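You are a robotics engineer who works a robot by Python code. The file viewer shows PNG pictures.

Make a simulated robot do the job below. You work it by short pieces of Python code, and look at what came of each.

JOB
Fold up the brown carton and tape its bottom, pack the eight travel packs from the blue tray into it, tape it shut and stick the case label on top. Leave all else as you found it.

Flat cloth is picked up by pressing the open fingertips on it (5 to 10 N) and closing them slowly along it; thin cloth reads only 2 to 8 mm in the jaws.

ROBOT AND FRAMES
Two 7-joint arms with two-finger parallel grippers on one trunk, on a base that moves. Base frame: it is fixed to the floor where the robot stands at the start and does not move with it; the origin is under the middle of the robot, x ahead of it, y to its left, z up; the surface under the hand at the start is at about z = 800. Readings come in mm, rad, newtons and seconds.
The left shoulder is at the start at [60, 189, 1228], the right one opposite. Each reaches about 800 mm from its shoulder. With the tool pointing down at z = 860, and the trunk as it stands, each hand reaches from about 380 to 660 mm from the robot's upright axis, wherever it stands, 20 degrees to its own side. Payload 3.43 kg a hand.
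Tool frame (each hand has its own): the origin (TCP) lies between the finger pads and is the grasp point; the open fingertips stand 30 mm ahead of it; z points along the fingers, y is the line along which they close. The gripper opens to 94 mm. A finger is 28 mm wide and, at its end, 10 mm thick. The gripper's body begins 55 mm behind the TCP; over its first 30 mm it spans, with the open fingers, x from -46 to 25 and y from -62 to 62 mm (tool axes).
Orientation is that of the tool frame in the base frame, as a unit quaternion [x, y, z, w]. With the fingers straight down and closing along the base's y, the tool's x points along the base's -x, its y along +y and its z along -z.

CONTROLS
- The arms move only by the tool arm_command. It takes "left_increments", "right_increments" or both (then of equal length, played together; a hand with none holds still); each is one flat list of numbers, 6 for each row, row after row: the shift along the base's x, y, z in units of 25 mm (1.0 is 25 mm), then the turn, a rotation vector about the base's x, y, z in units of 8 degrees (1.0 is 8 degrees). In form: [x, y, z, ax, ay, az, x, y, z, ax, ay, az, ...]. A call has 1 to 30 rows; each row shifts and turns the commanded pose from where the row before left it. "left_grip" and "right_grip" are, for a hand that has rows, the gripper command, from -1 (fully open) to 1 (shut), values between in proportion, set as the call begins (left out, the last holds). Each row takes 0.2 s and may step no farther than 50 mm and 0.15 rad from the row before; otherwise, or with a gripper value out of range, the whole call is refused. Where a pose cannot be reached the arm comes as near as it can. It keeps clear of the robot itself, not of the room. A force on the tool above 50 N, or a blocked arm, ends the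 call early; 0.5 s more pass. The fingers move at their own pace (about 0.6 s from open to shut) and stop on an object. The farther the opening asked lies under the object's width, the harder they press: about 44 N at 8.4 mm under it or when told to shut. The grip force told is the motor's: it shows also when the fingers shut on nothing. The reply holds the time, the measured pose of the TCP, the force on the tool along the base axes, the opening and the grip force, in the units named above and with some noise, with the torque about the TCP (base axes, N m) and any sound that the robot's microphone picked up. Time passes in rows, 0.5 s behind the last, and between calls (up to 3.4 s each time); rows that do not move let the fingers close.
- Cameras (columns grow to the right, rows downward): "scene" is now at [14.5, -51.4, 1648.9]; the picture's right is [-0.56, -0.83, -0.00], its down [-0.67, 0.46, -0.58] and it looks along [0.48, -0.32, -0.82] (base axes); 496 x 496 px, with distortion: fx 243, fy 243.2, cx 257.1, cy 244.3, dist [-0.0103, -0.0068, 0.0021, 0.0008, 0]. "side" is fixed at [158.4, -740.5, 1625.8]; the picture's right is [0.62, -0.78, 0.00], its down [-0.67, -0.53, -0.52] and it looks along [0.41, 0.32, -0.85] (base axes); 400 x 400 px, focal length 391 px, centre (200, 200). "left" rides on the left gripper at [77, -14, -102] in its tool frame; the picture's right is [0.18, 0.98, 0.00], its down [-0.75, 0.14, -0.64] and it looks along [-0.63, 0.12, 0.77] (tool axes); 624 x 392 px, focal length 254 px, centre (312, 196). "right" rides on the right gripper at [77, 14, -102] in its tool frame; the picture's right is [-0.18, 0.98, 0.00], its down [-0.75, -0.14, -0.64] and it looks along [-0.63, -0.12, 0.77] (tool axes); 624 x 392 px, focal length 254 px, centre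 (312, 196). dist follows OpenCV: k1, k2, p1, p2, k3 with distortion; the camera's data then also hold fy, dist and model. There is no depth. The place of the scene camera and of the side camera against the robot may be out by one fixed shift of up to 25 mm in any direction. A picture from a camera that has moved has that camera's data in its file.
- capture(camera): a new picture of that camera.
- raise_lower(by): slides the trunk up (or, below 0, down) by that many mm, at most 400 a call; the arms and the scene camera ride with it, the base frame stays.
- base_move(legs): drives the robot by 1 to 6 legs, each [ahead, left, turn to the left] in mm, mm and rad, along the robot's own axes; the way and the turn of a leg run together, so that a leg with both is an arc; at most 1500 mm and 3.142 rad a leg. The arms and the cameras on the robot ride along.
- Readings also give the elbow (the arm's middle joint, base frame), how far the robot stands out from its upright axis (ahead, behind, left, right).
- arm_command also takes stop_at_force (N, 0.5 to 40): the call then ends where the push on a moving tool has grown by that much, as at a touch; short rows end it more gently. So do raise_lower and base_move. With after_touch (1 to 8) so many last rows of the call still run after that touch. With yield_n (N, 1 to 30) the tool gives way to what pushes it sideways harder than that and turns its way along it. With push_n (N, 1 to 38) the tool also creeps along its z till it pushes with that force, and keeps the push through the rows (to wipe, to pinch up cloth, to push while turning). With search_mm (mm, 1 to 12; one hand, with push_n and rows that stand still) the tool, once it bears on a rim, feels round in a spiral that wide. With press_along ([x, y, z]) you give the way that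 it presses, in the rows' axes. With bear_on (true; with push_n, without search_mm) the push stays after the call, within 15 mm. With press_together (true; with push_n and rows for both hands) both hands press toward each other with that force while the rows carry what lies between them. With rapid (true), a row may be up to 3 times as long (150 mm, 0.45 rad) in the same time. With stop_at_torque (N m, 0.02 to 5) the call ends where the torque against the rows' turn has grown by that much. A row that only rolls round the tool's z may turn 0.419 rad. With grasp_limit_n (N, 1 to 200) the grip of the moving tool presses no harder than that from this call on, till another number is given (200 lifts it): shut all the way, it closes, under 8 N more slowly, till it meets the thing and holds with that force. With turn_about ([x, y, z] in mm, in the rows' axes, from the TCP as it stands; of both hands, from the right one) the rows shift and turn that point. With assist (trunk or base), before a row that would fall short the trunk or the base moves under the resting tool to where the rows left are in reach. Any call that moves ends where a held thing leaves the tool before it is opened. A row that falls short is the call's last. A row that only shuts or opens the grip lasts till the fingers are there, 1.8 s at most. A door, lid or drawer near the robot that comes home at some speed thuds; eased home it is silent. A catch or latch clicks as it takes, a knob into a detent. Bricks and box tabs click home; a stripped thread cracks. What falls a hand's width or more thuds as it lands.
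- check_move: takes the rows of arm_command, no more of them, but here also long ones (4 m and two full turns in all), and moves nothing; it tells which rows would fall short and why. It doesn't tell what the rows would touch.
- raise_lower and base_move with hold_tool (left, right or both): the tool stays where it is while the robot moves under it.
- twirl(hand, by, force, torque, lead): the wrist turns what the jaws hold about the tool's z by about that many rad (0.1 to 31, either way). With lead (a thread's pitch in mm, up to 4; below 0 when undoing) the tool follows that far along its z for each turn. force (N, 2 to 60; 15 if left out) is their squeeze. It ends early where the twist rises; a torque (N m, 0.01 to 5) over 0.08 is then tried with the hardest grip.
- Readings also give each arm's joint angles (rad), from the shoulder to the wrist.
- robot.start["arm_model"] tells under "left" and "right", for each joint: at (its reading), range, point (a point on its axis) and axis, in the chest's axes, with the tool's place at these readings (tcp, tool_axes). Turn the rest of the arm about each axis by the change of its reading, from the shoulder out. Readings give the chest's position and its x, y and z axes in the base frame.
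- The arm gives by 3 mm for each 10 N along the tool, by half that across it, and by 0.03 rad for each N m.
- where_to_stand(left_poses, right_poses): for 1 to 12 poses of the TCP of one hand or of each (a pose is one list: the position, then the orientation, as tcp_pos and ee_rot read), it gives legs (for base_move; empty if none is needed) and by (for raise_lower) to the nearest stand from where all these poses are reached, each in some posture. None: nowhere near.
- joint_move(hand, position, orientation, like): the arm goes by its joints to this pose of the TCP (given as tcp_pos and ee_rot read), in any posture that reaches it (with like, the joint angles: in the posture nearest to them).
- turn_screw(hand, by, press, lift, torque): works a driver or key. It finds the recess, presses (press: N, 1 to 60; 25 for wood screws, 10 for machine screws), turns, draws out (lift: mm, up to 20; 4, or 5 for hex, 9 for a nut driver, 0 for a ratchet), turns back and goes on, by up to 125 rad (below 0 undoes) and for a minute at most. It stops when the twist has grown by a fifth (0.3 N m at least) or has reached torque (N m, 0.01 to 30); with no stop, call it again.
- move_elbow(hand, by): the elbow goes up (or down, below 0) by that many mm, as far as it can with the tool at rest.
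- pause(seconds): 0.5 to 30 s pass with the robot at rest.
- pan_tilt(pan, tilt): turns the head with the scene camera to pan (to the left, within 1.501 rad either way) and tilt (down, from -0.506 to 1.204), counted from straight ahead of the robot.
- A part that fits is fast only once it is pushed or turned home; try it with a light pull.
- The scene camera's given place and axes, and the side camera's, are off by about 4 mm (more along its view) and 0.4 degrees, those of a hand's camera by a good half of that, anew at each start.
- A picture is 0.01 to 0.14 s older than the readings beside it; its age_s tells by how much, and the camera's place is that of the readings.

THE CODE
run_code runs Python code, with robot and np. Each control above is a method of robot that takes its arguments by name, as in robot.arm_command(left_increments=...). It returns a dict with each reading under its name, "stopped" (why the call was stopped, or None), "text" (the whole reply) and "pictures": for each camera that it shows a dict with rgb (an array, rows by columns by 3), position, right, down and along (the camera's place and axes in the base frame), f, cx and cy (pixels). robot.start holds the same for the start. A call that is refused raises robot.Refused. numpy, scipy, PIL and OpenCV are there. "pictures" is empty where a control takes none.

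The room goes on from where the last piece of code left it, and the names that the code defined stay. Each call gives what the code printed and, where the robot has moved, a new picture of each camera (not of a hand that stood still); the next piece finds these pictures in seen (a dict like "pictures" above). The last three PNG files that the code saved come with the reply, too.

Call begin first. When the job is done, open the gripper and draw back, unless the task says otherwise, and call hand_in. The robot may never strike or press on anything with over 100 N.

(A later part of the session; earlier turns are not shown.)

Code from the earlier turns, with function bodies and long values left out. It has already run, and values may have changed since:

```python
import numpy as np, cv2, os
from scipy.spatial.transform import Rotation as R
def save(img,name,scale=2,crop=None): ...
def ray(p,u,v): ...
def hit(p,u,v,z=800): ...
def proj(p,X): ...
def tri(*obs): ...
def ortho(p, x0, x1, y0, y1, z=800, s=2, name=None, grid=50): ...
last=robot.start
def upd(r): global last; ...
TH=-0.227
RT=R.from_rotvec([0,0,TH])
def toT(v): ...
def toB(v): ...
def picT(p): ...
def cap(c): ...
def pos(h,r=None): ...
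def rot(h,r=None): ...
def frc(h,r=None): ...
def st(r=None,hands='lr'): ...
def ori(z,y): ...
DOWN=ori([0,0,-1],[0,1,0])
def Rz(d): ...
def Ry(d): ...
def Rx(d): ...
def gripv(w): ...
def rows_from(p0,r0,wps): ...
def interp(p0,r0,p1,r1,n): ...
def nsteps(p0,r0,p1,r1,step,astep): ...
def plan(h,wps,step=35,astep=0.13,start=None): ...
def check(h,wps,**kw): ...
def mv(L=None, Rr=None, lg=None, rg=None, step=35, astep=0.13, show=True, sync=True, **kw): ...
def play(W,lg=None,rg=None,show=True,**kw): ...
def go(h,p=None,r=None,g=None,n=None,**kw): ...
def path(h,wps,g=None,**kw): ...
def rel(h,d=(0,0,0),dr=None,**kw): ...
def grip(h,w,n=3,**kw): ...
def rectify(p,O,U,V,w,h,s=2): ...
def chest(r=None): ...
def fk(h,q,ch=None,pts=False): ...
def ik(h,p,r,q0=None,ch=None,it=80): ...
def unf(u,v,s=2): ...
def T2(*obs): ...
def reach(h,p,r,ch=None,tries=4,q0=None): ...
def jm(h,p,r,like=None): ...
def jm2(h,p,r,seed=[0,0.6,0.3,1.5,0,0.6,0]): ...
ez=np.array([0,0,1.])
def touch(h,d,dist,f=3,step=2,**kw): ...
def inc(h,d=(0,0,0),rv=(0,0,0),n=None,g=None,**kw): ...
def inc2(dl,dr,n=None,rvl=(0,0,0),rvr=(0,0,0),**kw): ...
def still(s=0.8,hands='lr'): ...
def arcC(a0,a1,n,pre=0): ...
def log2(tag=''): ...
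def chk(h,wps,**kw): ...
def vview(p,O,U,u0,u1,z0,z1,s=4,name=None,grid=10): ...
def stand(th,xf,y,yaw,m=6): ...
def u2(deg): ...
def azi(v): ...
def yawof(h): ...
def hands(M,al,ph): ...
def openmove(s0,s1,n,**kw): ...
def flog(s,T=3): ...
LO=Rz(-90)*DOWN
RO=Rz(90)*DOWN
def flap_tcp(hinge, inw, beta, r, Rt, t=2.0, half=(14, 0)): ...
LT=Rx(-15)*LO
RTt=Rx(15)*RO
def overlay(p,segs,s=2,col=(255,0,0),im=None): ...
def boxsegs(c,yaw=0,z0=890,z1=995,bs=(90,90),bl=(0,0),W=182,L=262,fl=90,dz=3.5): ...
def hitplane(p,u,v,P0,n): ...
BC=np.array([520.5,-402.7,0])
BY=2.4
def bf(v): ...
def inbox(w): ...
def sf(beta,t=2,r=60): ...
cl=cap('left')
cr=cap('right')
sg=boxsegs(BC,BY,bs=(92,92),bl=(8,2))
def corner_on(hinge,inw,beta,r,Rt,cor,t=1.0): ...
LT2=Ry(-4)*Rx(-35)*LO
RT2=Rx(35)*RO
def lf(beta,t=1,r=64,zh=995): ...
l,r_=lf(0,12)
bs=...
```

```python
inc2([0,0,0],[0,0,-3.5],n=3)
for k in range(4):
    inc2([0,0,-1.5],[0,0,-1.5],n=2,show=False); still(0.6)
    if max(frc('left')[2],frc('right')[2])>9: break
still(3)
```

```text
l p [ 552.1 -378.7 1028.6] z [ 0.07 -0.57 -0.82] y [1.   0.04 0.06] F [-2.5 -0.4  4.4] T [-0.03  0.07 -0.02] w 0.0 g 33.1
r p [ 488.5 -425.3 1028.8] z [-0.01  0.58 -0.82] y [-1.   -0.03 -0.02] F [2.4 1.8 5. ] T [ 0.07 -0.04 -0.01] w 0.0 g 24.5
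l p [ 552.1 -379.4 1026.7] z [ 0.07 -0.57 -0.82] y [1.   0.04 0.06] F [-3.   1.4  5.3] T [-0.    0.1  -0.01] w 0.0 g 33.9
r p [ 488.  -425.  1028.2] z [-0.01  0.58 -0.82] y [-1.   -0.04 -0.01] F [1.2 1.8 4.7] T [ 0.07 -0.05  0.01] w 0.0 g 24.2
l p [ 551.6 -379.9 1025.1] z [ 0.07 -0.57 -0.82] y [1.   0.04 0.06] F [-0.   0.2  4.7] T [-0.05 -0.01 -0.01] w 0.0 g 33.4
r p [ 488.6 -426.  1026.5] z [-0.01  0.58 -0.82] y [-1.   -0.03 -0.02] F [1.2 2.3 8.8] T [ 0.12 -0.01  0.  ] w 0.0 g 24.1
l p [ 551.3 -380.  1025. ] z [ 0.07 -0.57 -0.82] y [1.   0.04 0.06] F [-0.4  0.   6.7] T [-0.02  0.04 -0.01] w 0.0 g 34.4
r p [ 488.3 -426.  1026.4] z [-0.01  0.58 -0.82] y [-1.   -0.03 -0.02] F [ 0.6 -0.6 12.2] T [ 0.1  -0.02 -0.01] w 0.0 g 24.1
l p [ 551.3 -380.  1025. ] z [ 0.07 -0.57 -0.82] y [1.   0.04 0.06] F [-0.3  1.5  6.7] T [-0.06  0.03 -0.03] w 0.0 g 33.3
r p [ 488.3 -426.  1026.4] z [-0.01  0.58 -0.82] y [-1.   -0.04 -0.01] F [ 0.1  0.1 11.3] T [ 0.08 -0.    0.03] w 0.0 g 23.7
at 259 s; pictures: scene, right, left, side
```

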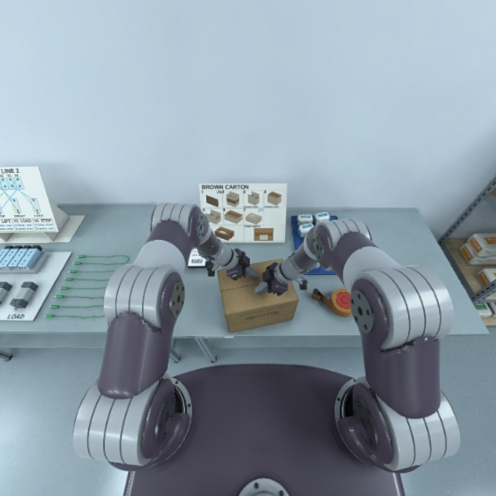

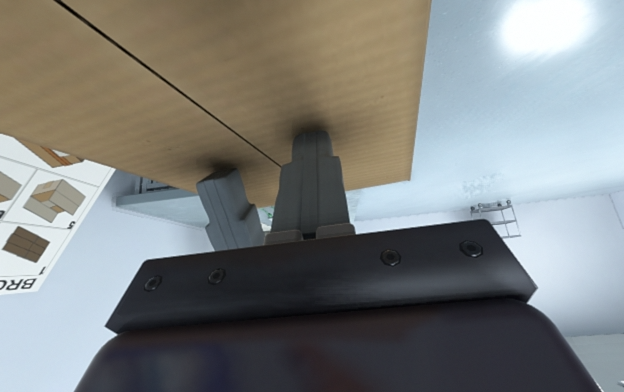

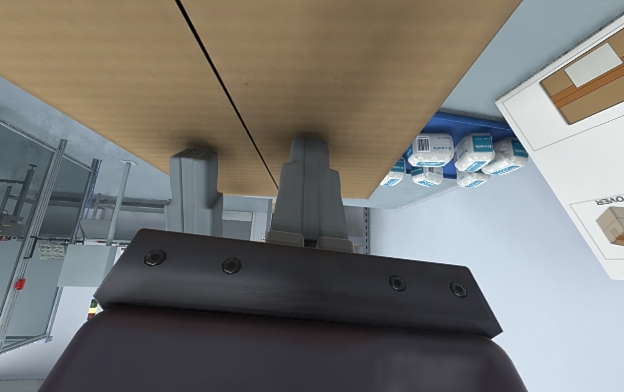

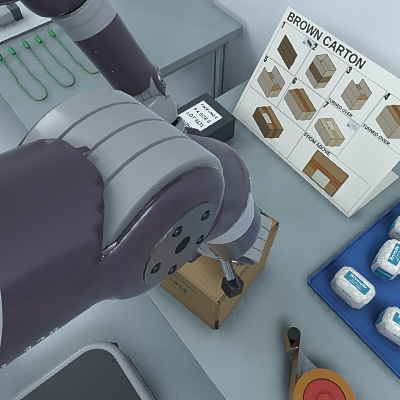

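```python
for b0,b1 in ((93,80),(80,65),(65,50),(50,38)):
    dl=lf(b1)[0][0]-lf(b0)[0][0]; dr=lf(b1)[1][0]-lf(b0)[1][0]; dl[1]=0;dr[1]=0
    r=inc2(dl,dr,n=3)
inc2([5,40,50],[-5,-40,50],show=False)
mv(L=[([510,-240,1160],LT)],Rr=[([530,-560,1160],RTt)],lg=94,rg=94)
cl=cap('left');cr=cap('right')
sg=boxsegs(BC,12,bs=None,bl=(55,55))
save(overlay(cl,sg)[:520,200:1000],'a.png',1);save(overlay(cr,sg)[:520,200:1000],'b.png',1)
```

```text
l p [ 551.7 -379.4 1037.1] z [ 0.07 -0.57 -0.82] y [1.   0.04 0.06] F [0.3 0.2 0.4] T [ 0.01 -0.03  0.02] w 0.0 g 33.7
r p [ 484.9 -426.1 1034.4] z [-0.01  0.57 -0.82] y [-1.   -0.04 -0.01] F [ 0.5 -0.7  2. ] T [-0.05 -0.05  0.  ] w 0.0 g 23.8
l p [ 558.8 -380.1 1052. ] z [ 0.07 -0.57 -0.82] y [1.   0.04 0.06] F [-0.1 -0.1  0.6] T [-0.01  0.01 -0.01] w 0.0 g 33.3
r p [ 479.9 -425.  1050.3] z [-0.01  0.57 -0.82] y [-1.   -0.04 -0.01] F [-0.6  0.5 -0.8] T [-0.03 -0.02  0.01] w 0.0 g 24.1
l p [ 567.9 -380.1 1066.7] z [ 0.07 -0.57 -0.82] y [1.   0.04 0.06] F [-0.6 -0.5  0.1] T [ 0.02 -0.03 -0.01] w 0.0 g 32.9
r p [ 469.8 -425.  1064.3] z [-0.01  0.57 -0.82] y [-1.   -0.04 -0.01] F [-0.5  0.2 -0.6] T [0.   0.   0.03] w 0.0 g 23.6
l p [ 578.3 -378.5 1074.8] z [ 0.07 -0.57 -0.82] y [1.   0.04 0.06] F [-0.   0.2  0.3] T [ 0.01 -0.01 -0.01] w 0.0 g 33.3
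r p [ 460.7 -426.  1074.2] z [-0.01  0.57 -0.82] y [-1.   -0.04 -0.01] F [-0.4  0.1  0.3] T [-0.02 -0.03  0.01] w 0.0 g 24.1
l p [ 512.3 -239.9 1160.4] z [-0.   -0.26 -0.97] y [ 1. -0. -0.] F [-0.6  0.9 -0.2] T [-0.02 -0.    0.01] w 93.7 g 0.2
r p [ 529.2 -558.9 1158.8] z [ 0.    0.26 -0.97] y [-1. -0. -0.] F [-0.6  0.2 -0.3] T [0.   0.   0.03] w 93.9 g 0.0
at 266 s; pictures: scene, right, left, side, a.png, b.png
```

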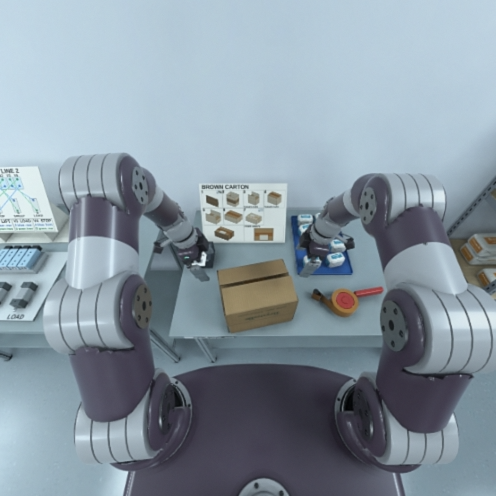

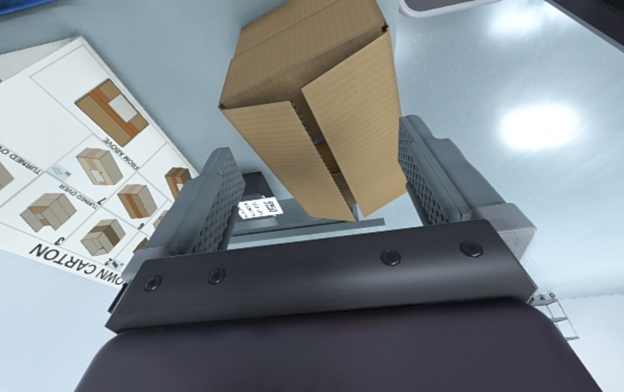

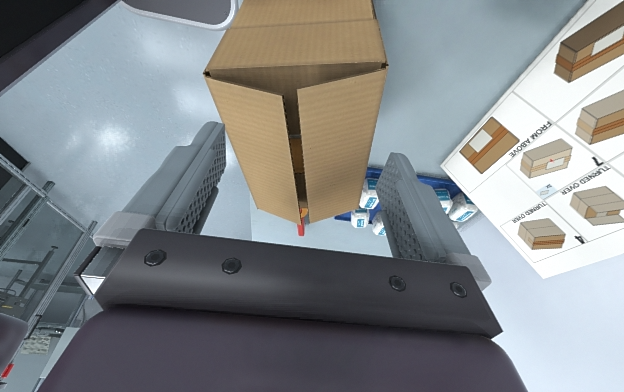

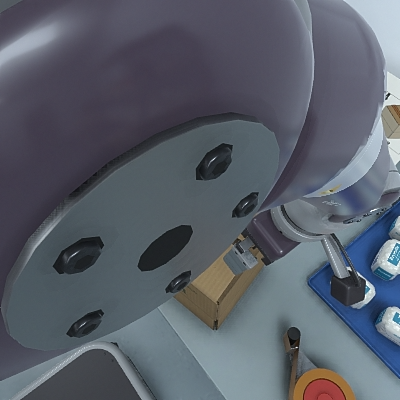

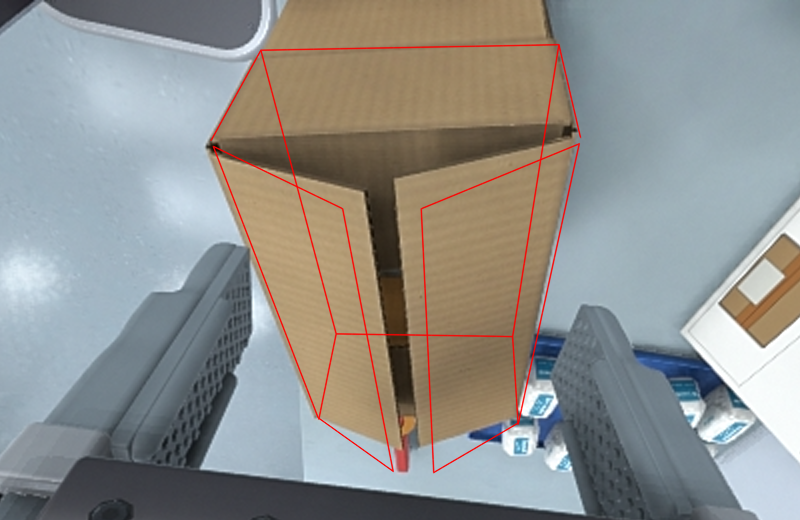

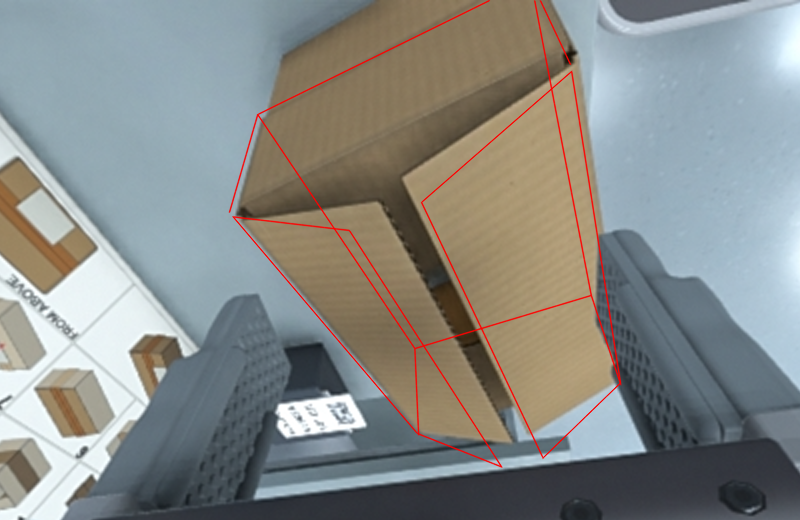

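```python
def corners(cs,z=994.5):
    K={n:hit(p,u/2,v/2,z) for n,p,u,v in cs}
    for n in K: print(n,K[n].round(1))
    lo=(K['NL']-K['NR']+K['FL']-K['FR'])/2; sh=(K['FL']-K['NL']+K['FR']-K['NR'])/2
    c=sum(K.values())/4
    print('centre',c.round(1),'long yaw %.1f len %.1f'%(azi(lo)-90,np.linalg.norm(lo)),'short yaw %.1f len %.1f'%(azi(sh),np.linalg.norm(sh)))
    return c
corners((('NL',cl,407,148),('FL',cl,776,132),('FR',cr,437,214),('NR',cr,776,53)));
```

```text
NL [ 401.6 -298.6  994.5]
FL [ 579.5 -253.9  994.5]
FR [ 633.4 -509.6  994.5]
NR [ 456.3 -553.4  994.5]
centre [ 517.7 -403.9  994.5] long yaw 12.0 len 261.0 short yaw 14.0 len 183.0
at 266 s; pictures: none, as the robot has not moved
```

```python
LS=Rx(-35)*LO; RS=Rx(35)*RO
def wallpose(c,yaw,gap,z=950):
    o=np.array([c[0],c[1],0.]);Ryw=Rz(yaw)
    l=o+Ryw.apply(np.array([0,131+gap,z])-LS.apply([-14,0,30])); r=o+Ryw.apply(np.array([0,-131-gap,z])-RS.apply([-14,0,30]))
    return (l,Ryw*LS),(r,Ryw*RS)
c=np.array([517.7,-403.9])
l,r_=wallpose(c,14,25)
mv(L=[(l[0]+[0,0,100],l[1]),l],Rr=[(r_[0]+[0,0,100],r_[1]),r_],step=25)
l,r_=wallpose(c,14,2); mv(L=[l],Rr=[r_],step=8)
l,r_=wallpose(c,14,0); mv(L=[l],Rr=[r_],step=1); still(0.6)
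```

```text
l p [ 472.1 -224.5 1067.5] z [ 0.14 -0.56 -0.82] y [ 0.97  0.24 -0.  ] F [ 0.8  0.1 -1. ] T [-0.   -0.03 -0.02] w 93.7 g 0.0
r p [ 558.  -582.3 1074.7] z [-0.12  0.54 -0.83] y [-0.97 -0.22  0.  ] F [ 0.3 -0.   0.3] T [ 0.   -0.01 -0.04] w 93.9 g 0.0
  >> right hand out of reach, approached as far as the arm can: row 5 (row 5: joint 6 at its end (1 is at the shoulder); short by 8.0 mm and 0.035 rad)
l p [ 480.2 -249.7  966. ] z [ 0.14 -0.55 -0.82] y [0.97 0.24 0.  ] F [-1.3  4.4  0.2] T [ 0.06 -0.01  0.02] w 93.7 g 0.1
r p [ 562.2 -561.3  965.4] z [-0.15  0.56 -0.82] y [-0.97 -0.25  0.01] F [ 0.8 -4.2 -0.7] T [-0.06 -0.   -0.01] w 93.9 g 0.1
l p [ 478.2 -247.4  966.5] z [ 0.14 -0.56 -0.82] y [ 0.97  0.24 -0.  ] F [-2.6  6.1 -0.1] T [ 0.12  0.06 -0.05] w 93.7 g 0.0
r p [ 555.5 -560.8  967.4] z [-0.13  0.55 -0.82] y [-0.97 -0.24 -0.01] F [ 2.  -6.1 -0.5] T [-0.08 -0.03  0.01] w 93.9 g 0.0
l p [ 478.2 -247.4  966.5] z [ 0.14 -0.56 -0.82] y [ 0.97  0.24 -0.  ] F [-1.1  6.7  0.5] T [ 0.1   0.03 -0.06] w 93.7 g 0.0
r p [ 555.5 -560.8  967.3] z [-0.13  0.55 -0.82] y [-0.97 -0.24 -0.01] F [ 1.6 -6.6  0. ] T [-0.1  -0.05  0.03] w 93.9 g 0.0
at 274 s; pictures: scene, right, left, side
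```

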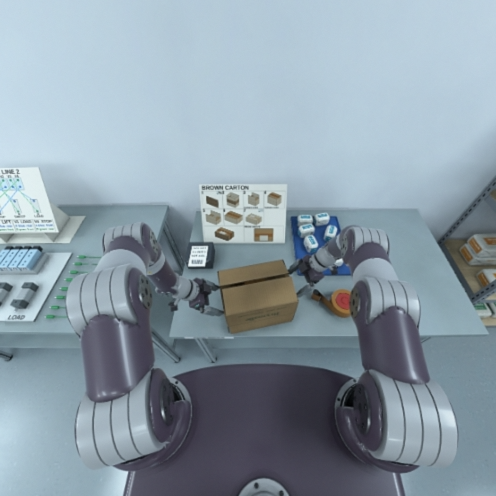

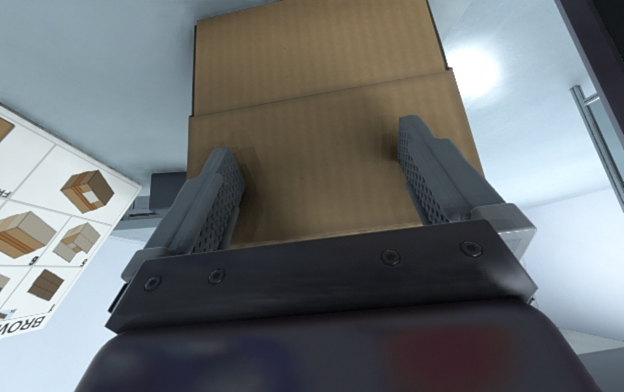

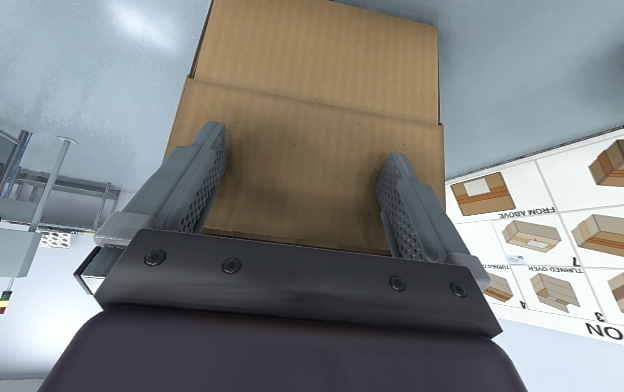

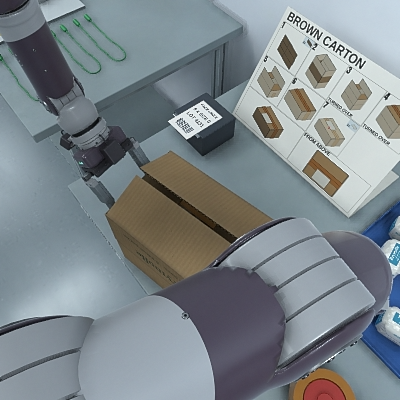

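```python
class Short(Exception): pass
def play(W,lg=None,rg=None,show=True,**kw):
    n=max(len(v) for v in W.values())
    for h in W: W[h]=list(W[h])+[np.zeros(6)]*(n-len(W[h]))
    nch=int(np.ceil(n/30)); sz=int(np.ceil(n/nch))
    for i in range(0,n,sz):
        a={h+'_increments':[float(x) for x in np.ravel(W[h][i:i+sz])] for h in W}
        if i==0:
            if lg is not None: a['left_grip']=gripv(lg)
            if rg is not None: a['right_grip']=gripv(rg)
        r=upd(robot.arm_command(**a,**kw))
        if 'out of reach' in r['text']:
            st(r); raise Short('fell short')
        if r['stopped']:
            if not ('stop_at_force' in kw or 'stop_at_torque' in kw): st(r); raise Short(r['stopped'])
            break
    if show: st(r,''.join(h[0] for h in W))
    elif 'ound' in r['text'] or 'heard' in r['text']: print([l for l in r['text'].split('\n') if 'ound' in l or 'heard' in l])
    return r
def rigid_rows(c,d,rv,n,extra=None):
    # both hands move as one body: turn rv (deg) about point c while c shifts by d
    W={}
    for h in ('left','right'):
        p0,r0=pos(h),rot(h); wp=[]
        for k in range(1,n+1):
            t=k/n; Rk=R.from_rotvec(np.radians(np.array(rv,float))*t)
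            e=np.zeros(3) if extra is None else np.array(extra[h],float)*t
            wp.append((np.array(c)+np.array(d)*t+Rk.apply(p0-np.array(c))+e,Rk*r0))
        W[h]=rows_from(p0,r0,wp)
    return W
c3=np.array([517.7,-403.9,950])
play(rigid_rows(c3,[12,14,0],[0,0,-14],10,{'left':[-6,0,0],'right':[6,0,0]})); still(1)
inc2([0,8,0],[0,-8,0],n=4)
```

```text
l p [ 523.  -226.2  966.6] z [-0.   -0.57 -0.82] y [ 1. -0. -0.] F [0.  6.1 0. ] T [0.1  0.02 0.04] w 93.7 g 0.1
r p [ 534.6 -549.9  967.4] z [ 0.    0.57 -0.82] y [-1.  0. -0.] F [-0.3 -5.3 -0.7] T [-0.13 -0.01  0.06] w 93.9 g 0.1
l p [ 523.1 -226.2  966.6] z [-0.   -0.57 -0.82] y [ 1.   -0.   -0.01] F [ 0.1  5.3 -0.4] T [ 0.09 -0.01  0.04] w 93.7 g 0.1
r p [ 534.6 -549.9  967.4] z [ 0.    0.57 -0.82] y [-1.  0. -0.] F [ 0.  -5.5 -0.3] T [-0.14 -0.02  0.07] w 93.9 g 0.1
l p [ 523.8 -219.9  966.3] z [-0.01 -0.58 -0.82] y [ 1.   -0.   -0.01] F [-0.5 -0.3  0.2] T [-0.   -0.04 -0.01] w 93.7 g 0.1
r p [ 534.5 -555.6  966.6] z [ 0.    0.58 -0.82] y [-1.  0. -0.] F [-0.5 -0.1  0.3] T [-0.01 -0.03 -0.01] w 93.9 g 0.1
at 278 s; pictures: scene, right, left, side
```

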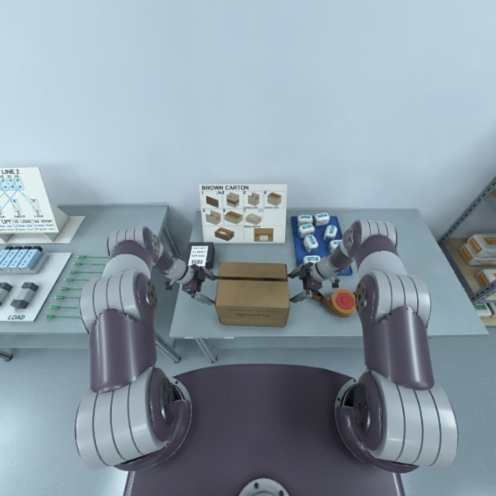

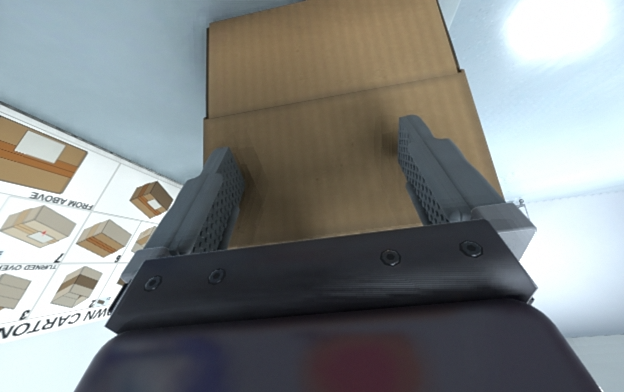

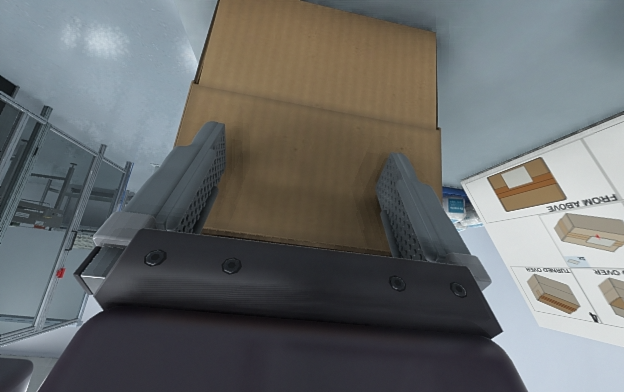

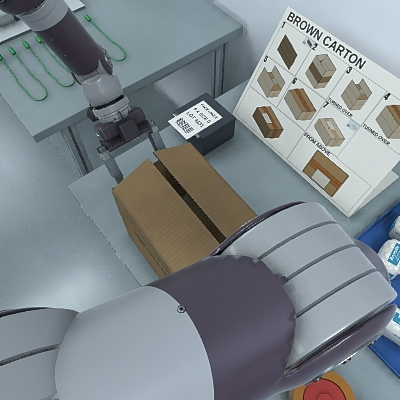

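```python
mv(L=[(pos('left')+[0,25,20],None),([530,-215,1130],LT)],Rr=[(pos('right')+[0,-25,20],None),([530,-565,1130],RTt)])
cl=cap('left');cr=cap('right')
sg=boxsegs((530,-390),0,bs=None,bl=(70,70))
save(overlay(cl,sg)[:520,200:1000],'a.png',1);save(overlay(cr,sg)[:520,200:1000],'b.png',1)
```

```text
l p [ 527.9 -216.7 1129.8] z [ 0.   -0.26 -0.97] y [1. 0. 0.] F [-0.3  0.3 -0.4] T [0.02 0.   0.01] w 93.7 g 0.1
r p [ 527.  -566.9 1129.9] z [ 0.    0.26 -0.97] y [-1.  0. -0.] F [-0.5 -0.7  0.3] T [ 0.06 -0.03 -0.04] w 93.9 g 0.1
at 280 s; pictures: scene, right, left, side, a.png, b.png
```

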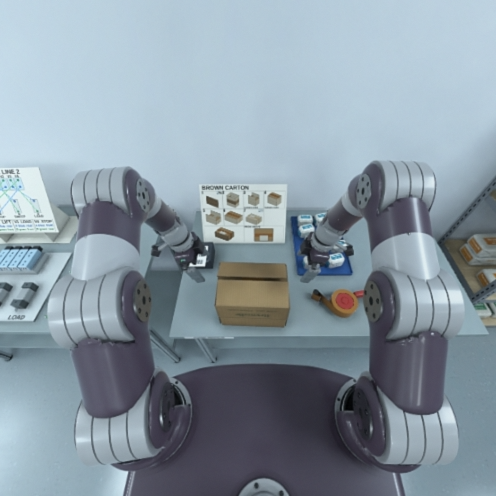

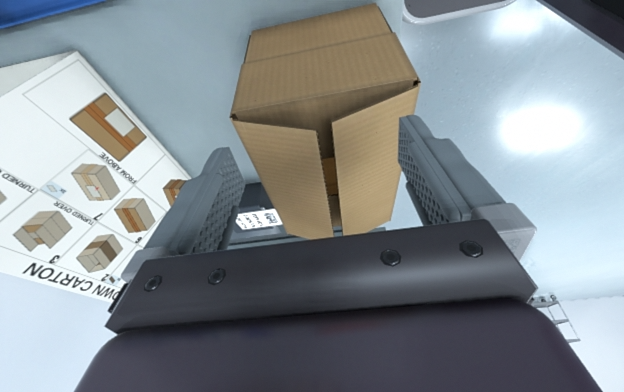

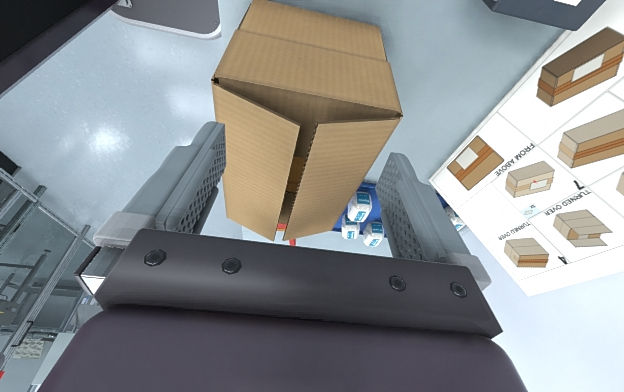

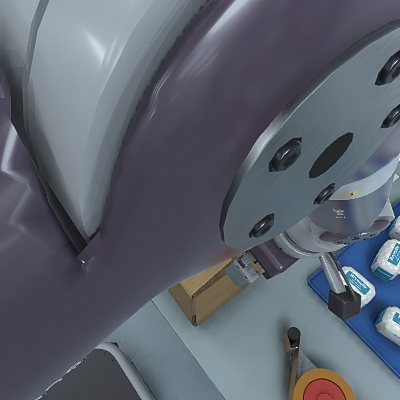

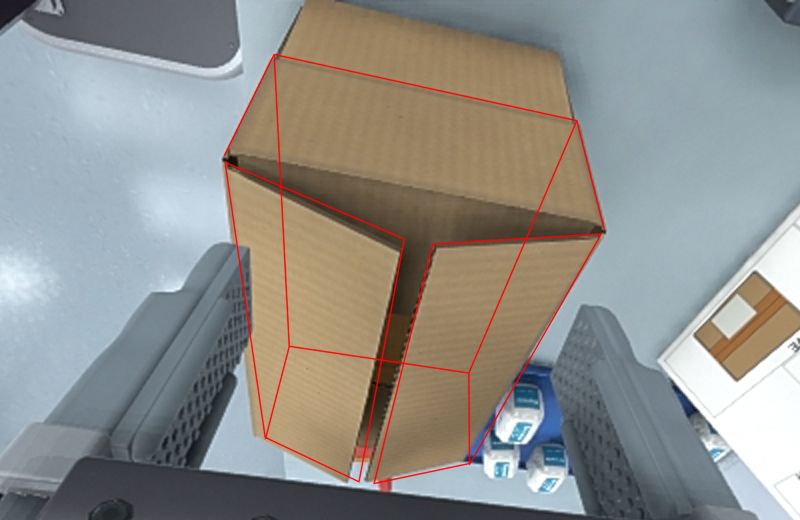

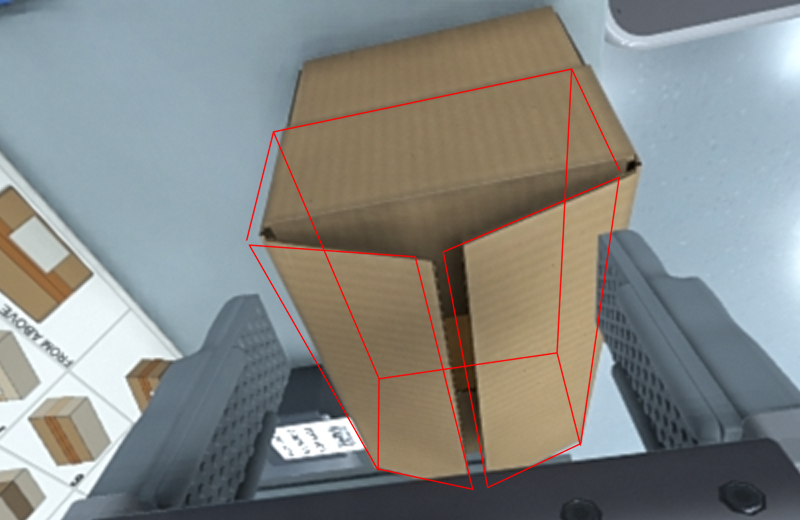

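```python
cB=corners((('NL',cl,423,159),('FL',cl,805,231),('FR',cr,460,234),('NR',cr,841,164)))
GY=10.2
GO=Rz(GY)*LO
w=[([530,-650,1140],DOWN),([530,-760,1100],Rz(-45)*DOWN),([560,-850,1040],GO)]
if chk('right',w): path('right',w,g=60)
r=upd(robot.raise_lower(by=-120,hold_tool='both')); st()
cr=cap('right'); ortho(cr,490,640,-980,-740,845,4,'a.png',20);
```

```text
NL [ 438.3 -261.1  994.5]
FL [ 622.6 -260.5  994.5]
FR [ 613.  -522.5  994.5]
NR [ 429.5 -522.1  994.5]
centre [ 525.8 -391.6  994.5] long yaw -2.0 len 261.7 short yaw 0.0 len 183.9
every row is in reach
r p [ 561.3 -847.4 1041.6] z [ 0.  0. -1.] y [0.98 0.18 0.  ] F [0.1 0.2 0. ] T [-0.03  0.01 -0.02] w 59.9 g 0.1
l p [ 528.3 -218.2 1130.8] z [ 0.   -0.26 -0.97] y [1. 0. 0.] F [ 0.7 -0.8 -0.9] T [0. 0. 0.] w 93.7 g 0.0
r p [ 562.  -848.5 1041.9] z [ 0.  0. -1.] y [0.98 0.18 0.  ] F [-0.4  0.7  0.3] T [-0.02 -0.    0.01] w 59.9 g 0.1
at 288 s; pictures: scene, right, side, a.png
```

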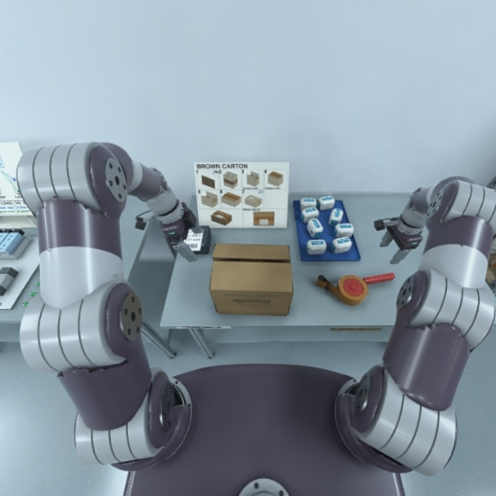

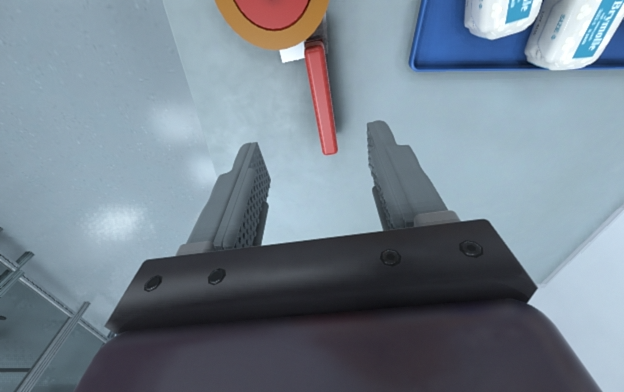

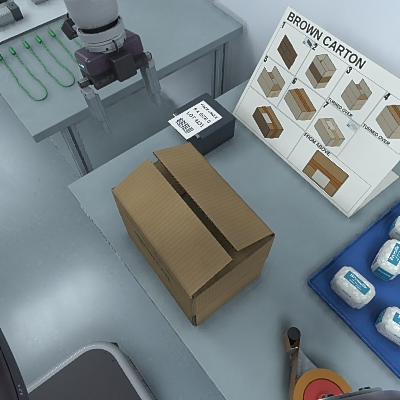

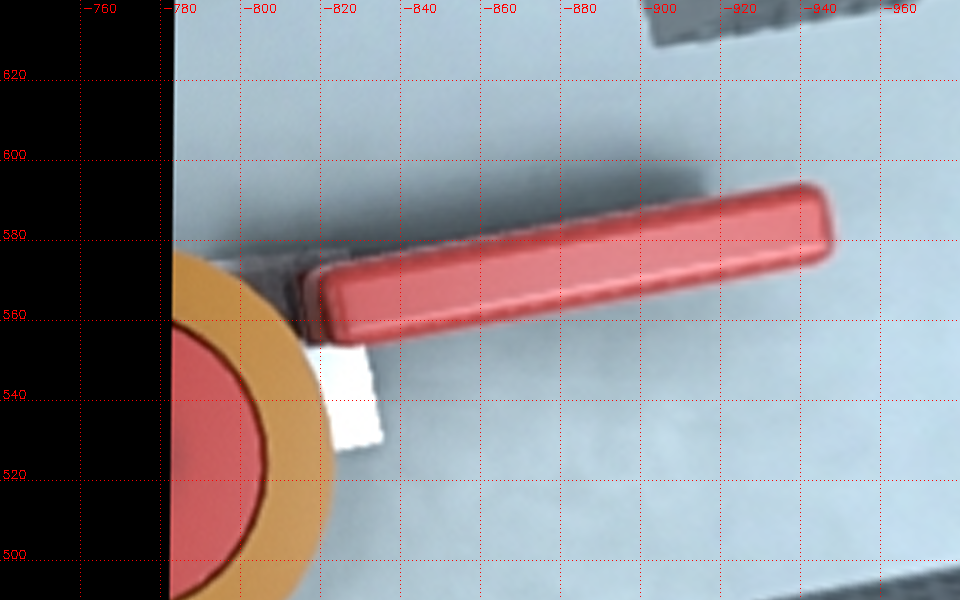

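```python
GY=9.7; GO=Rz(GY)*LO
GP=np.array([568.6,-851,835.5])
path('right',[(GP+[0,0,90],GO)],g=42)
go('right',GP+[0,0,45],GO)
cr=cap('right'); save(cr,'a.png',1.5)
go('right',GP,GO,step=6,stop_at_force=5)
```

```text
r p [ 568.6 -848.8  927.3] z [ 0. -0. -1.] y [0.99 0.17 0.  ] F [-0.3 -0.5  0.6] T [-0.01  0.01  0.01] w 41.8 g 0.1
r p [ 570.4 -856.   881. ] z [-0. -0. -1.] y [ 0.99  0.17 -0.  ] F [ 0.5 -0.1  0.2] T [-0.01  0.01 -0.01] w 41.8 g 0.0
r p [ 567.2 -848.6  833. ] z [-0.  0. -1.] y [ 0.99  0.17 -0.  ] F [-1.  -1.   0.9] T [-0.03  0.02  0.03] w 41.8 g 0.3
STOPPED stopped in row 8 (right hand): the force on the tool changed by as much as was asked; the commanded pose now lies on the row's line, as far along as the tool got
at 294 s; pictures: scene, right, side, a.png
```

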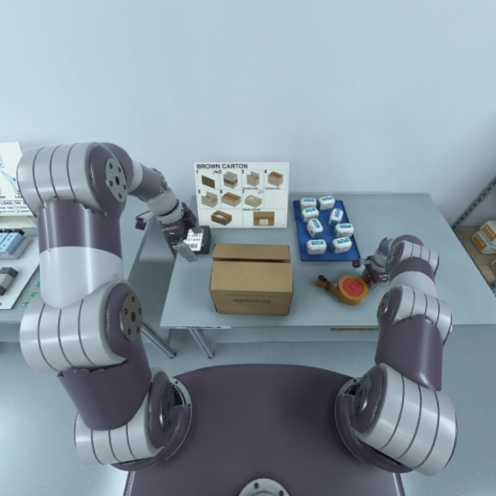

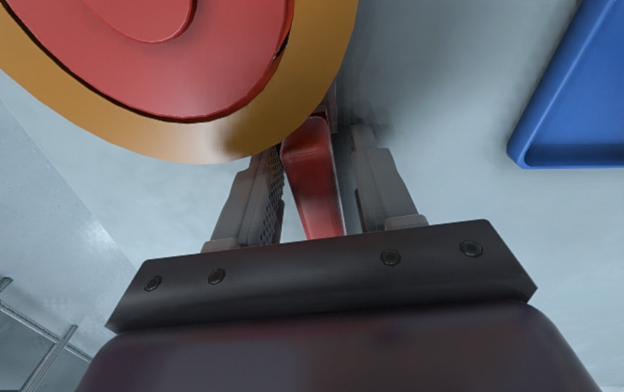

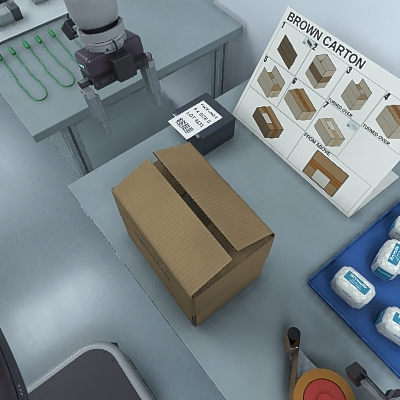

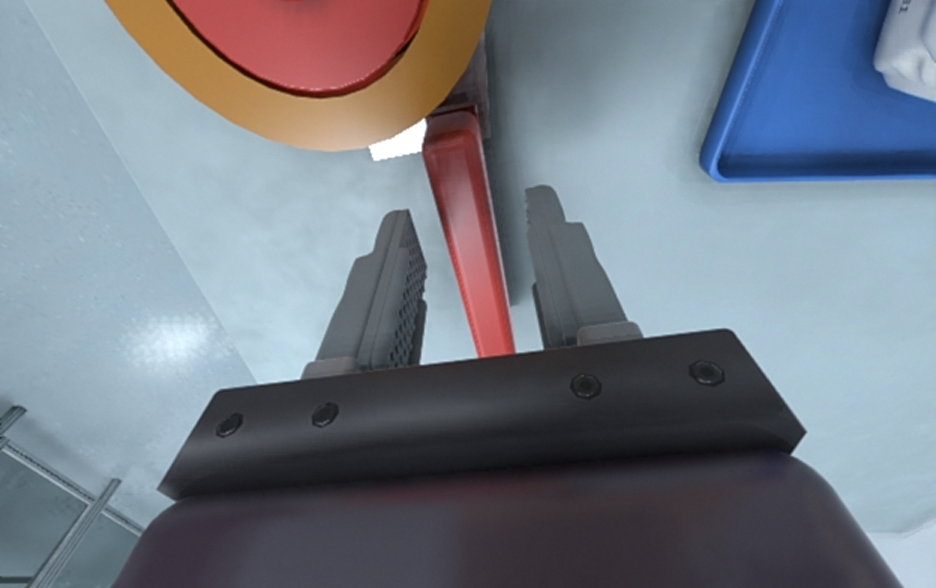

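```python
CMD={h:(pos(h),rot(h)) for h in ('left','right')}
def resync(hs=('left','right')):
    for h in hs: CMD[h]=(pos(h),rot(h))
def play(W,lg=None,rg=None,show=True,**kw):
    n=max(len(v) for v in W.values())
    for h in W: W[h]=list(W[h])+[np.zeros(6)]*(n-len(W[h]))
    nch=int(np.ceil(n/30)); sz=int(np.ceil(n/nch))
    for i in range(0,n,sz):
        a={h+'_increments':[float(x) for x in np.ravel(W[h][i:i+sz])] for h in W}
        if i==0:
            if lg is not None: a['left_grip']=gripv(lg)
            if rg is not None: a['right_grip']=gripv(rg)
        r=upd(robot.arm_command(**a,**kw))
        for h in W:
            p,q=CMD[h]
            for row in W[h][i:i+sz]:
                p=p+toT(row[:3])*25; q=R.from_rotvec(toT(row[3:])*np.radians(8))*q
            if r['stopped'] or 'out of reach' in r['text'] or any(k in kw for k in ('push_n','yield_n','turn_about','assist')) or np.linalg.norm(p-pos(h))>15:
                p,q=pos(h),rot(h)
            elif np.linalg.norm(frc(h)-BIAS[h])<2.5:
                p=p+0.35*(pos(h)-p); q=R.from_rotvec(0.35*(rot(h)*q.inv()).as_rotvec())*q
            CMD[h]=(p,q)
        if 'out of reach' in r['text']:
            st(r); raise Short('fell short')
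        if r['stopped']:
            if not ('stop_at_force' in kw or 'stop_at_torque' in kw): st(r); raise Short(r['stopped'])
            break
    if show: st(r,''.join(h[0] for h in W))
    elif 'ound' in r['text'] or 'heard' in r['text']: print([l for l in r['text'].split('\n') if 'ound' in l or 'heard' in l])
    return r
BIAS={'left':np.zeros(3),'right':np.zeros(3)}
def cur(h):
    if np.linalg.norm(CMD[h][0]-pos(h))>15: resync([h])
    return CMD[h]
def mv(L=None,Rr=None,lg=None,rg=None,step=35,astep=0.13,show=True,sync=True,**kw):
    W={}
    if L is not None and Rr is not None and sync and len(L)==len(Rr):
        cu={h:cur(h) for h in ('left','right')}; L2=[];R2=[]
        for a,b in zip(L,Rr):
            ns=[];nx={}
            for h,w in (('left',a),('right',b)):
                p,r=cu[h]; p1=p if w[0] is None else np.array(w[0],float); r1=r if (len(w)<2 or w[1] is None) else w[1]
                ns.append(w[2] if len(w)>2 else nsteps(p,r,p1,r1,step,astep)); nx[h]=(p1,r1)
            cu=nx; L2.append(nx['left']+(max(ns),)); R2.append(nx['right']+(max(ns),))
        L,Rr=L2,R2
    for h,w in (('left',L),('right',Rr)):
        if w is not None: W[h]=rows_from(*cur(h),plan(h,w,step,astep,cur(h)))
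    return play(W,lg,rg,show,**kw)
def trunk(by,**kw):
    r=upd(robot.raise_lower(by=by,**kw)); resync(); st(); print('chest',chest()[0].round()); return r
def drive(legs,**kw):
    r=upd(robot.base_move(legs=legs,**kw)); resync(); st(); print('chest',chest()[0].round(),'heading',r['robot x, y, heading'][2]-TH); return r
def jm(h,p,r,like=None):
    a=dict(hand=h,position=[float(x) for x in toB(p)],orientation=[float(x) for x in (RT*r).as_quat()])
    if like is not None: a['like']=[float(x) for x in like]
    rr=upd(robot.joint_move(**a)); resync([h]); st(rr,h[0]); print(rr[h+'_joint angles']); return rr
go('right',GP+[0.3,-1.5,0.5],GO,n=3)
grip('right',0,6); still(0.6,'r')
GRAB=(pos('right'),rot('right'))
inc('right',[0,0,30],n=5); still(1.5,'r')
```

```text
r p [ 568.7 -852.1  835.9] z [-0.  0. -1.] y [ 0.99  0.17 -0.  ] F [-0.1  1.7  0.1] T [ 0.   -0.01 -0.06] w 41.8 g 0.1
r p [ 568.6 -852.3  835.7] z [ 0.  0. -1.] y [0.99 0.17 0.  ] F [-1.2  0.6  0.4] T [-0.22  0.02 -0.07] w 26.0 g 43.8
r p [ 568.6 -852.4  835.7] z [ 0.  0. -1.] y [0.99 0.17 0.  ] F [-0.5  0.3  2.7] T [0.08 0.18 0.09] w 26.0 g 44.3
r p [ 567.5 -853.2  864.6] z [-0.  0. -1.] y [ 0.99  0.17 -0.  ] F [ 0.6  0.6 -4. ] T [-0.31 -0.15 -0.03] w 26.0 g 44.3
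r p [ 567.4 -853.2  864.6] z [-0.  0. -1.] y [ 0.99  0.17 -0.  ] F [-0.5 -0.8 -4. ] T [-0.3  -0.15 -0.01] w 26.0 g 44.2
at 301 s; pictures: scene, right, side
```

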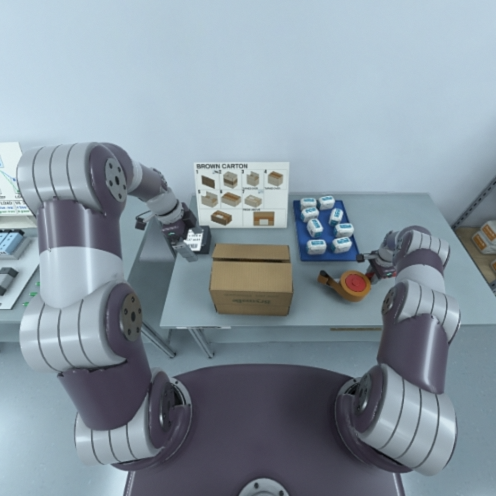

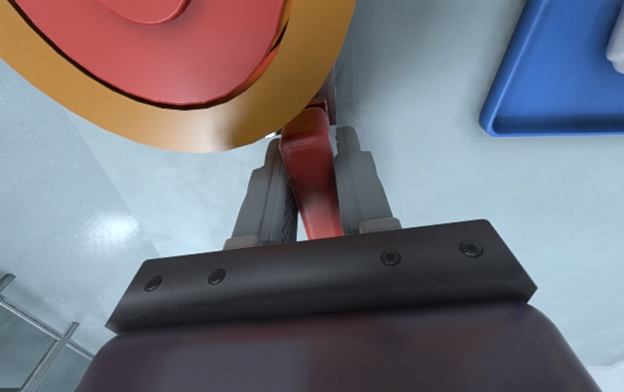

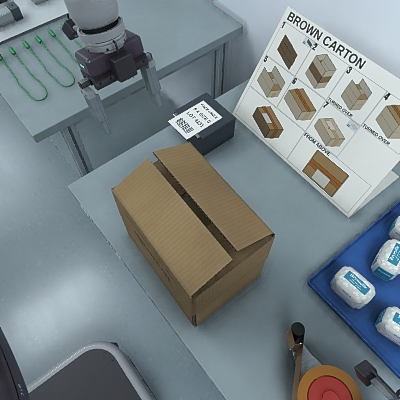

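```python
BIAS['right']=np.array([0,0,-4.0])
HG=ori([1,0,0],[0,0,1])
RC=np.array([197.5,27.8,6.])   # roller centre in the tool frame
def gun(c,psi,yaw=0):
    Rg=Rz(yaw)*Rx(-psi)*HG
    return (np.array(c,float)-Rg.apply(RC),Rg)
test=[([525,-560,945],10),([525,-534,945],20),([525,-530,1003],60),([525,-500,1006],90),([525,-270,1006],100),([525,-252,1003],130),([525,-249,940],150),([525,-249,940],100),([525,-249,940],135)]
for by,bx,bz in ((-420,47,1258),(-300,20,1258),(-300,20,1350),(-250,0,1258),(-250,0,1350)):
    ch=(np.array([bx,by,bz],float),np.eye(3)); q=[0,0.6,1.0,1.4,0,-1.0,1.5]; out=[]
    for c,psi in test:
        p,r_=gun(c,psi); q,e,a=ik('right',p,r_,q,ch); out.append('%.0f(%.1f %.1f %.1f %.1f)'%(e+a*300,q[0],q[4],q[5],q[6]))
    print(by,bx,bz,*out)
```

```text
-420 47 1258 0(0.6 -0.6 -1.6 1.3) 0(0.5 -0.5 -1.7 1.2) 0(0.2 -0.2 -1.5 0.5) 0(-0.4 0.4 -1.4 -0.1) 0(-1.0 1.1 -1.3 -0.7) 0(-1.1 1.3 -1.3 -1.4) 0(-1.2 1.4 -1.2 -2.0) 0(-1.1 1.1 -1.3 -0.7) 0(-1.2 1.3 -1.3 -1.6)
-300 20 1258 0(0.9 -0.9 -1.4 1.6) 0(0.8 -0.8 -1.5 1.3) 0(0.6 -0.6 -1.4 0.7) 0(0.2 -0.2 -1.3 0.1) 0(-0.8 0.8 -1.2 -0.5) 0(-1.0 1.0 -1.3 -1.2) 0(-1.0 1.1 -1.3 -1.6) 0(-0.8 0.8 -1.3 -0.5) 0(-1.0 1.1 -1.3 -1.2)
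-300 20 1350 0(0.9 -0.9 -1.4 1.6) 0(0.8 -0.8 -1.4 1.4) 0(0.6 -0.6 -1.4 0.6) 0(0.2 -0.2 -1.4 0.0) 0(-0.8 0.8 -1.3 -0.4) 0(-1.0 1.0 -1.3 -1.1) 0(-1.0 1.1 -1.3 -1.6) 0(-0.8 0.8 -1.3 -0.4) 0(-1.0 1.1 -1.3 -1.2)
-250 0 1258 0(0.9 -0.9 -1.3 1.7) 0(0.9 -0.9 -1.4 1.5) 0(0.7 -0.7 -1.3 0.8) 0(0.3 -0.4 -1.2 0.1) 0(-0.6 0.7 -1.2 -0.4) 0(-0.9 0.9 -1.2 -1.1) 0(-0.9 1.0 -1.3 -1.5) 0(-0.7 0.7 -1.3 -0.4) 0(-0.9 0.9 -1.3 -1.2)
-250 0 1350 0(0.9 -1.0 -1.3 1.8) 0(0.9 -0.9 -1.3 1.5) 0(0.7 -0.7 -1.3 0.7) 0(0.3 -0.4 -1.3 0.1) 0(-0.6 0.6 -1.3 -0.4) 0(-0.9 0.9 -1.3 -1.1) 0(-0.9 1.0 -1.3 -1.5) 0(-0.7 0.7 -1.3 -0.4) 0(-0.9 0.9 -1.3 -1.1)
at 301 s; pictures: none, as the robot has not moved
```

```python
az=-28
w=[([560,-853,960],GO),([500,-830,1070],Rz(az)*LO),([520,-835,1110],Rz(az)*Ry(-45)*LO),([520,-835,1130],Rz(az)*Ry(-90)*LO),([520,-830,1140],HG)]
if chk('right',w):
    path('right',w,step=25,astep=0.1); print(last['right_joint angles'])
```

```text
every row is in reach
r p [ 520.5 -830.5 1140.1] z [ 1. -0. -0.] y [0.   0.01 1.  ] F [ 0.3 -0.  -4.5] T [-0.34  0.04  0.  ] w 26.0 g 44.4
[0.806, 0.159, 1.384, 1.271, -0.836, -1.349, 1.81]
at 310 s; pictures: scene, right, side
```

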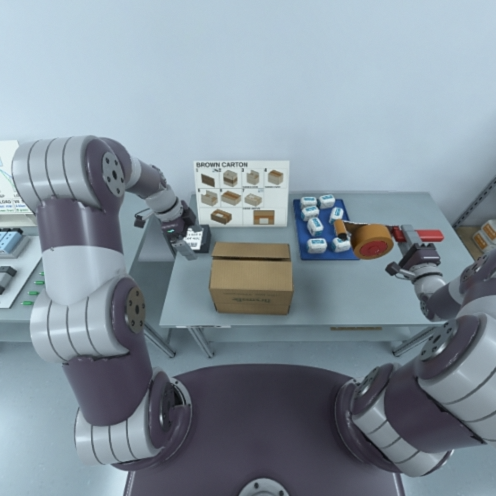

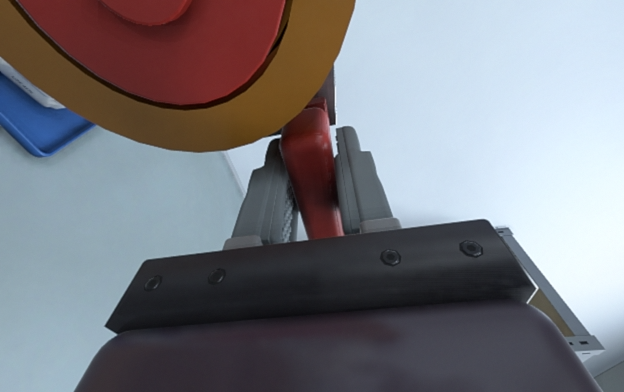

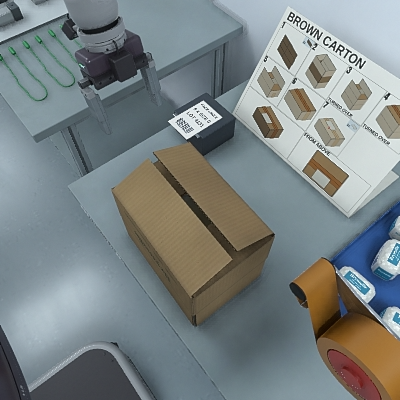

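```python
trunk(60)
drive([[-30,130,0]])
p,r_=gun([525,-470,1100],60)
mv(L=[([490,-330,1150],Rz(10)*LS)],Rr=[(p,r_)])
k1=cap('left'); kp=(pos('right'),rot('right'))
go('left',[420,-370,1150],Rz(40)*LS)
k2=cap('left')
def gunsegs(P_,R_):
    S=[]
    def circ(cx,cy,r,z):
        pts=[P_+R_.apply([cx+r*np.cos(a),cy+r*np.sin(a),z]) for a in np.linspace(0,2*np.pi,25)]
        return [(pts[i],pts[i+1]) for i in range(24)]
    for dz in (-25.5,25.5):
        S+=circ(RC[0],RC[1],12,RC[2]+dz)+circ(RC[0]-105.5,RC[1]-59.6,54,RC[2]+dz)
    S+=[(P_+R_.apply(RC+[-12.2,-23.8,-25.5]),P_+R_.apply(RC+[-12.2,-23.8,25.5]))]
    return S
save(overlay(k1,gunsegs(*kp))[:520,200:1100],'a.png',1);save(overlay(k2,gunsegs(*kp))[:520,200:1100],'b.png',1)
```

```text
l p [ 530.3 -218.1 1191. ] z [ 0.   -0.26 -0.97] y [1. 0. 0.] F [ 0.4  0.4 -0.6] T [0.01 0.01 0.  ] w 93.7 g 0.0
r p [ 519.7 -829.1 1201.1] z [ 1. -0. -0.] y [0. 0. 1.] F [ 0.1  0.3 -4. ] T [-0.31  0.03 -0.03] w 26.0 g 44.0
chest [  45. -420. 1320.]
l p [ 499.5  -90.1 1189.9] z [ 0.   -0.26 -0.97] y [1.   0.01 0.  ] F [-0.4 -0.8  0.4] T [-0.    0.01  0.  ] w 93.7 g 0.1
r p [ 489.8 -701.4 1201.5] z [ 1.  0. -0.] y [0. 0. 1.] F [ 0.3 -0.1 -5.2] T [-0.28  0.05  0.  ] w 26.0 g 44.4
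chest [  15. -293. 1321.] heading 0.0010000000000000009
l p [ 487.5 -325.5 1151.3] z [ 0.1  -0.56 -0.82] y [ 0.99  0.17 -0.  ] F [ 0.7 -0.3 -0.6] T [-0.01  0.01 -0.02] w 93.7 g 0.0
r p [ 518.7 -591.7 1259.2] z [1.   0.01 0.  ] y [-0.01  0.86  0.5 ] F [ 0.7  0.3 -4.9] T [-0.08  0.01  0.02] w 26.0 g 44.0
l p [ 420.7 -368.5 1150.7] z [ 0.37 -0.44 -0.82] y [0.77 0.64 0.  ] F [0.9 0.5 0.1] T [0.01 0.02 0.01] w 93.7 g 0.0
at 318 s; pictures: scene, right, left, side, a.png, b.png
```

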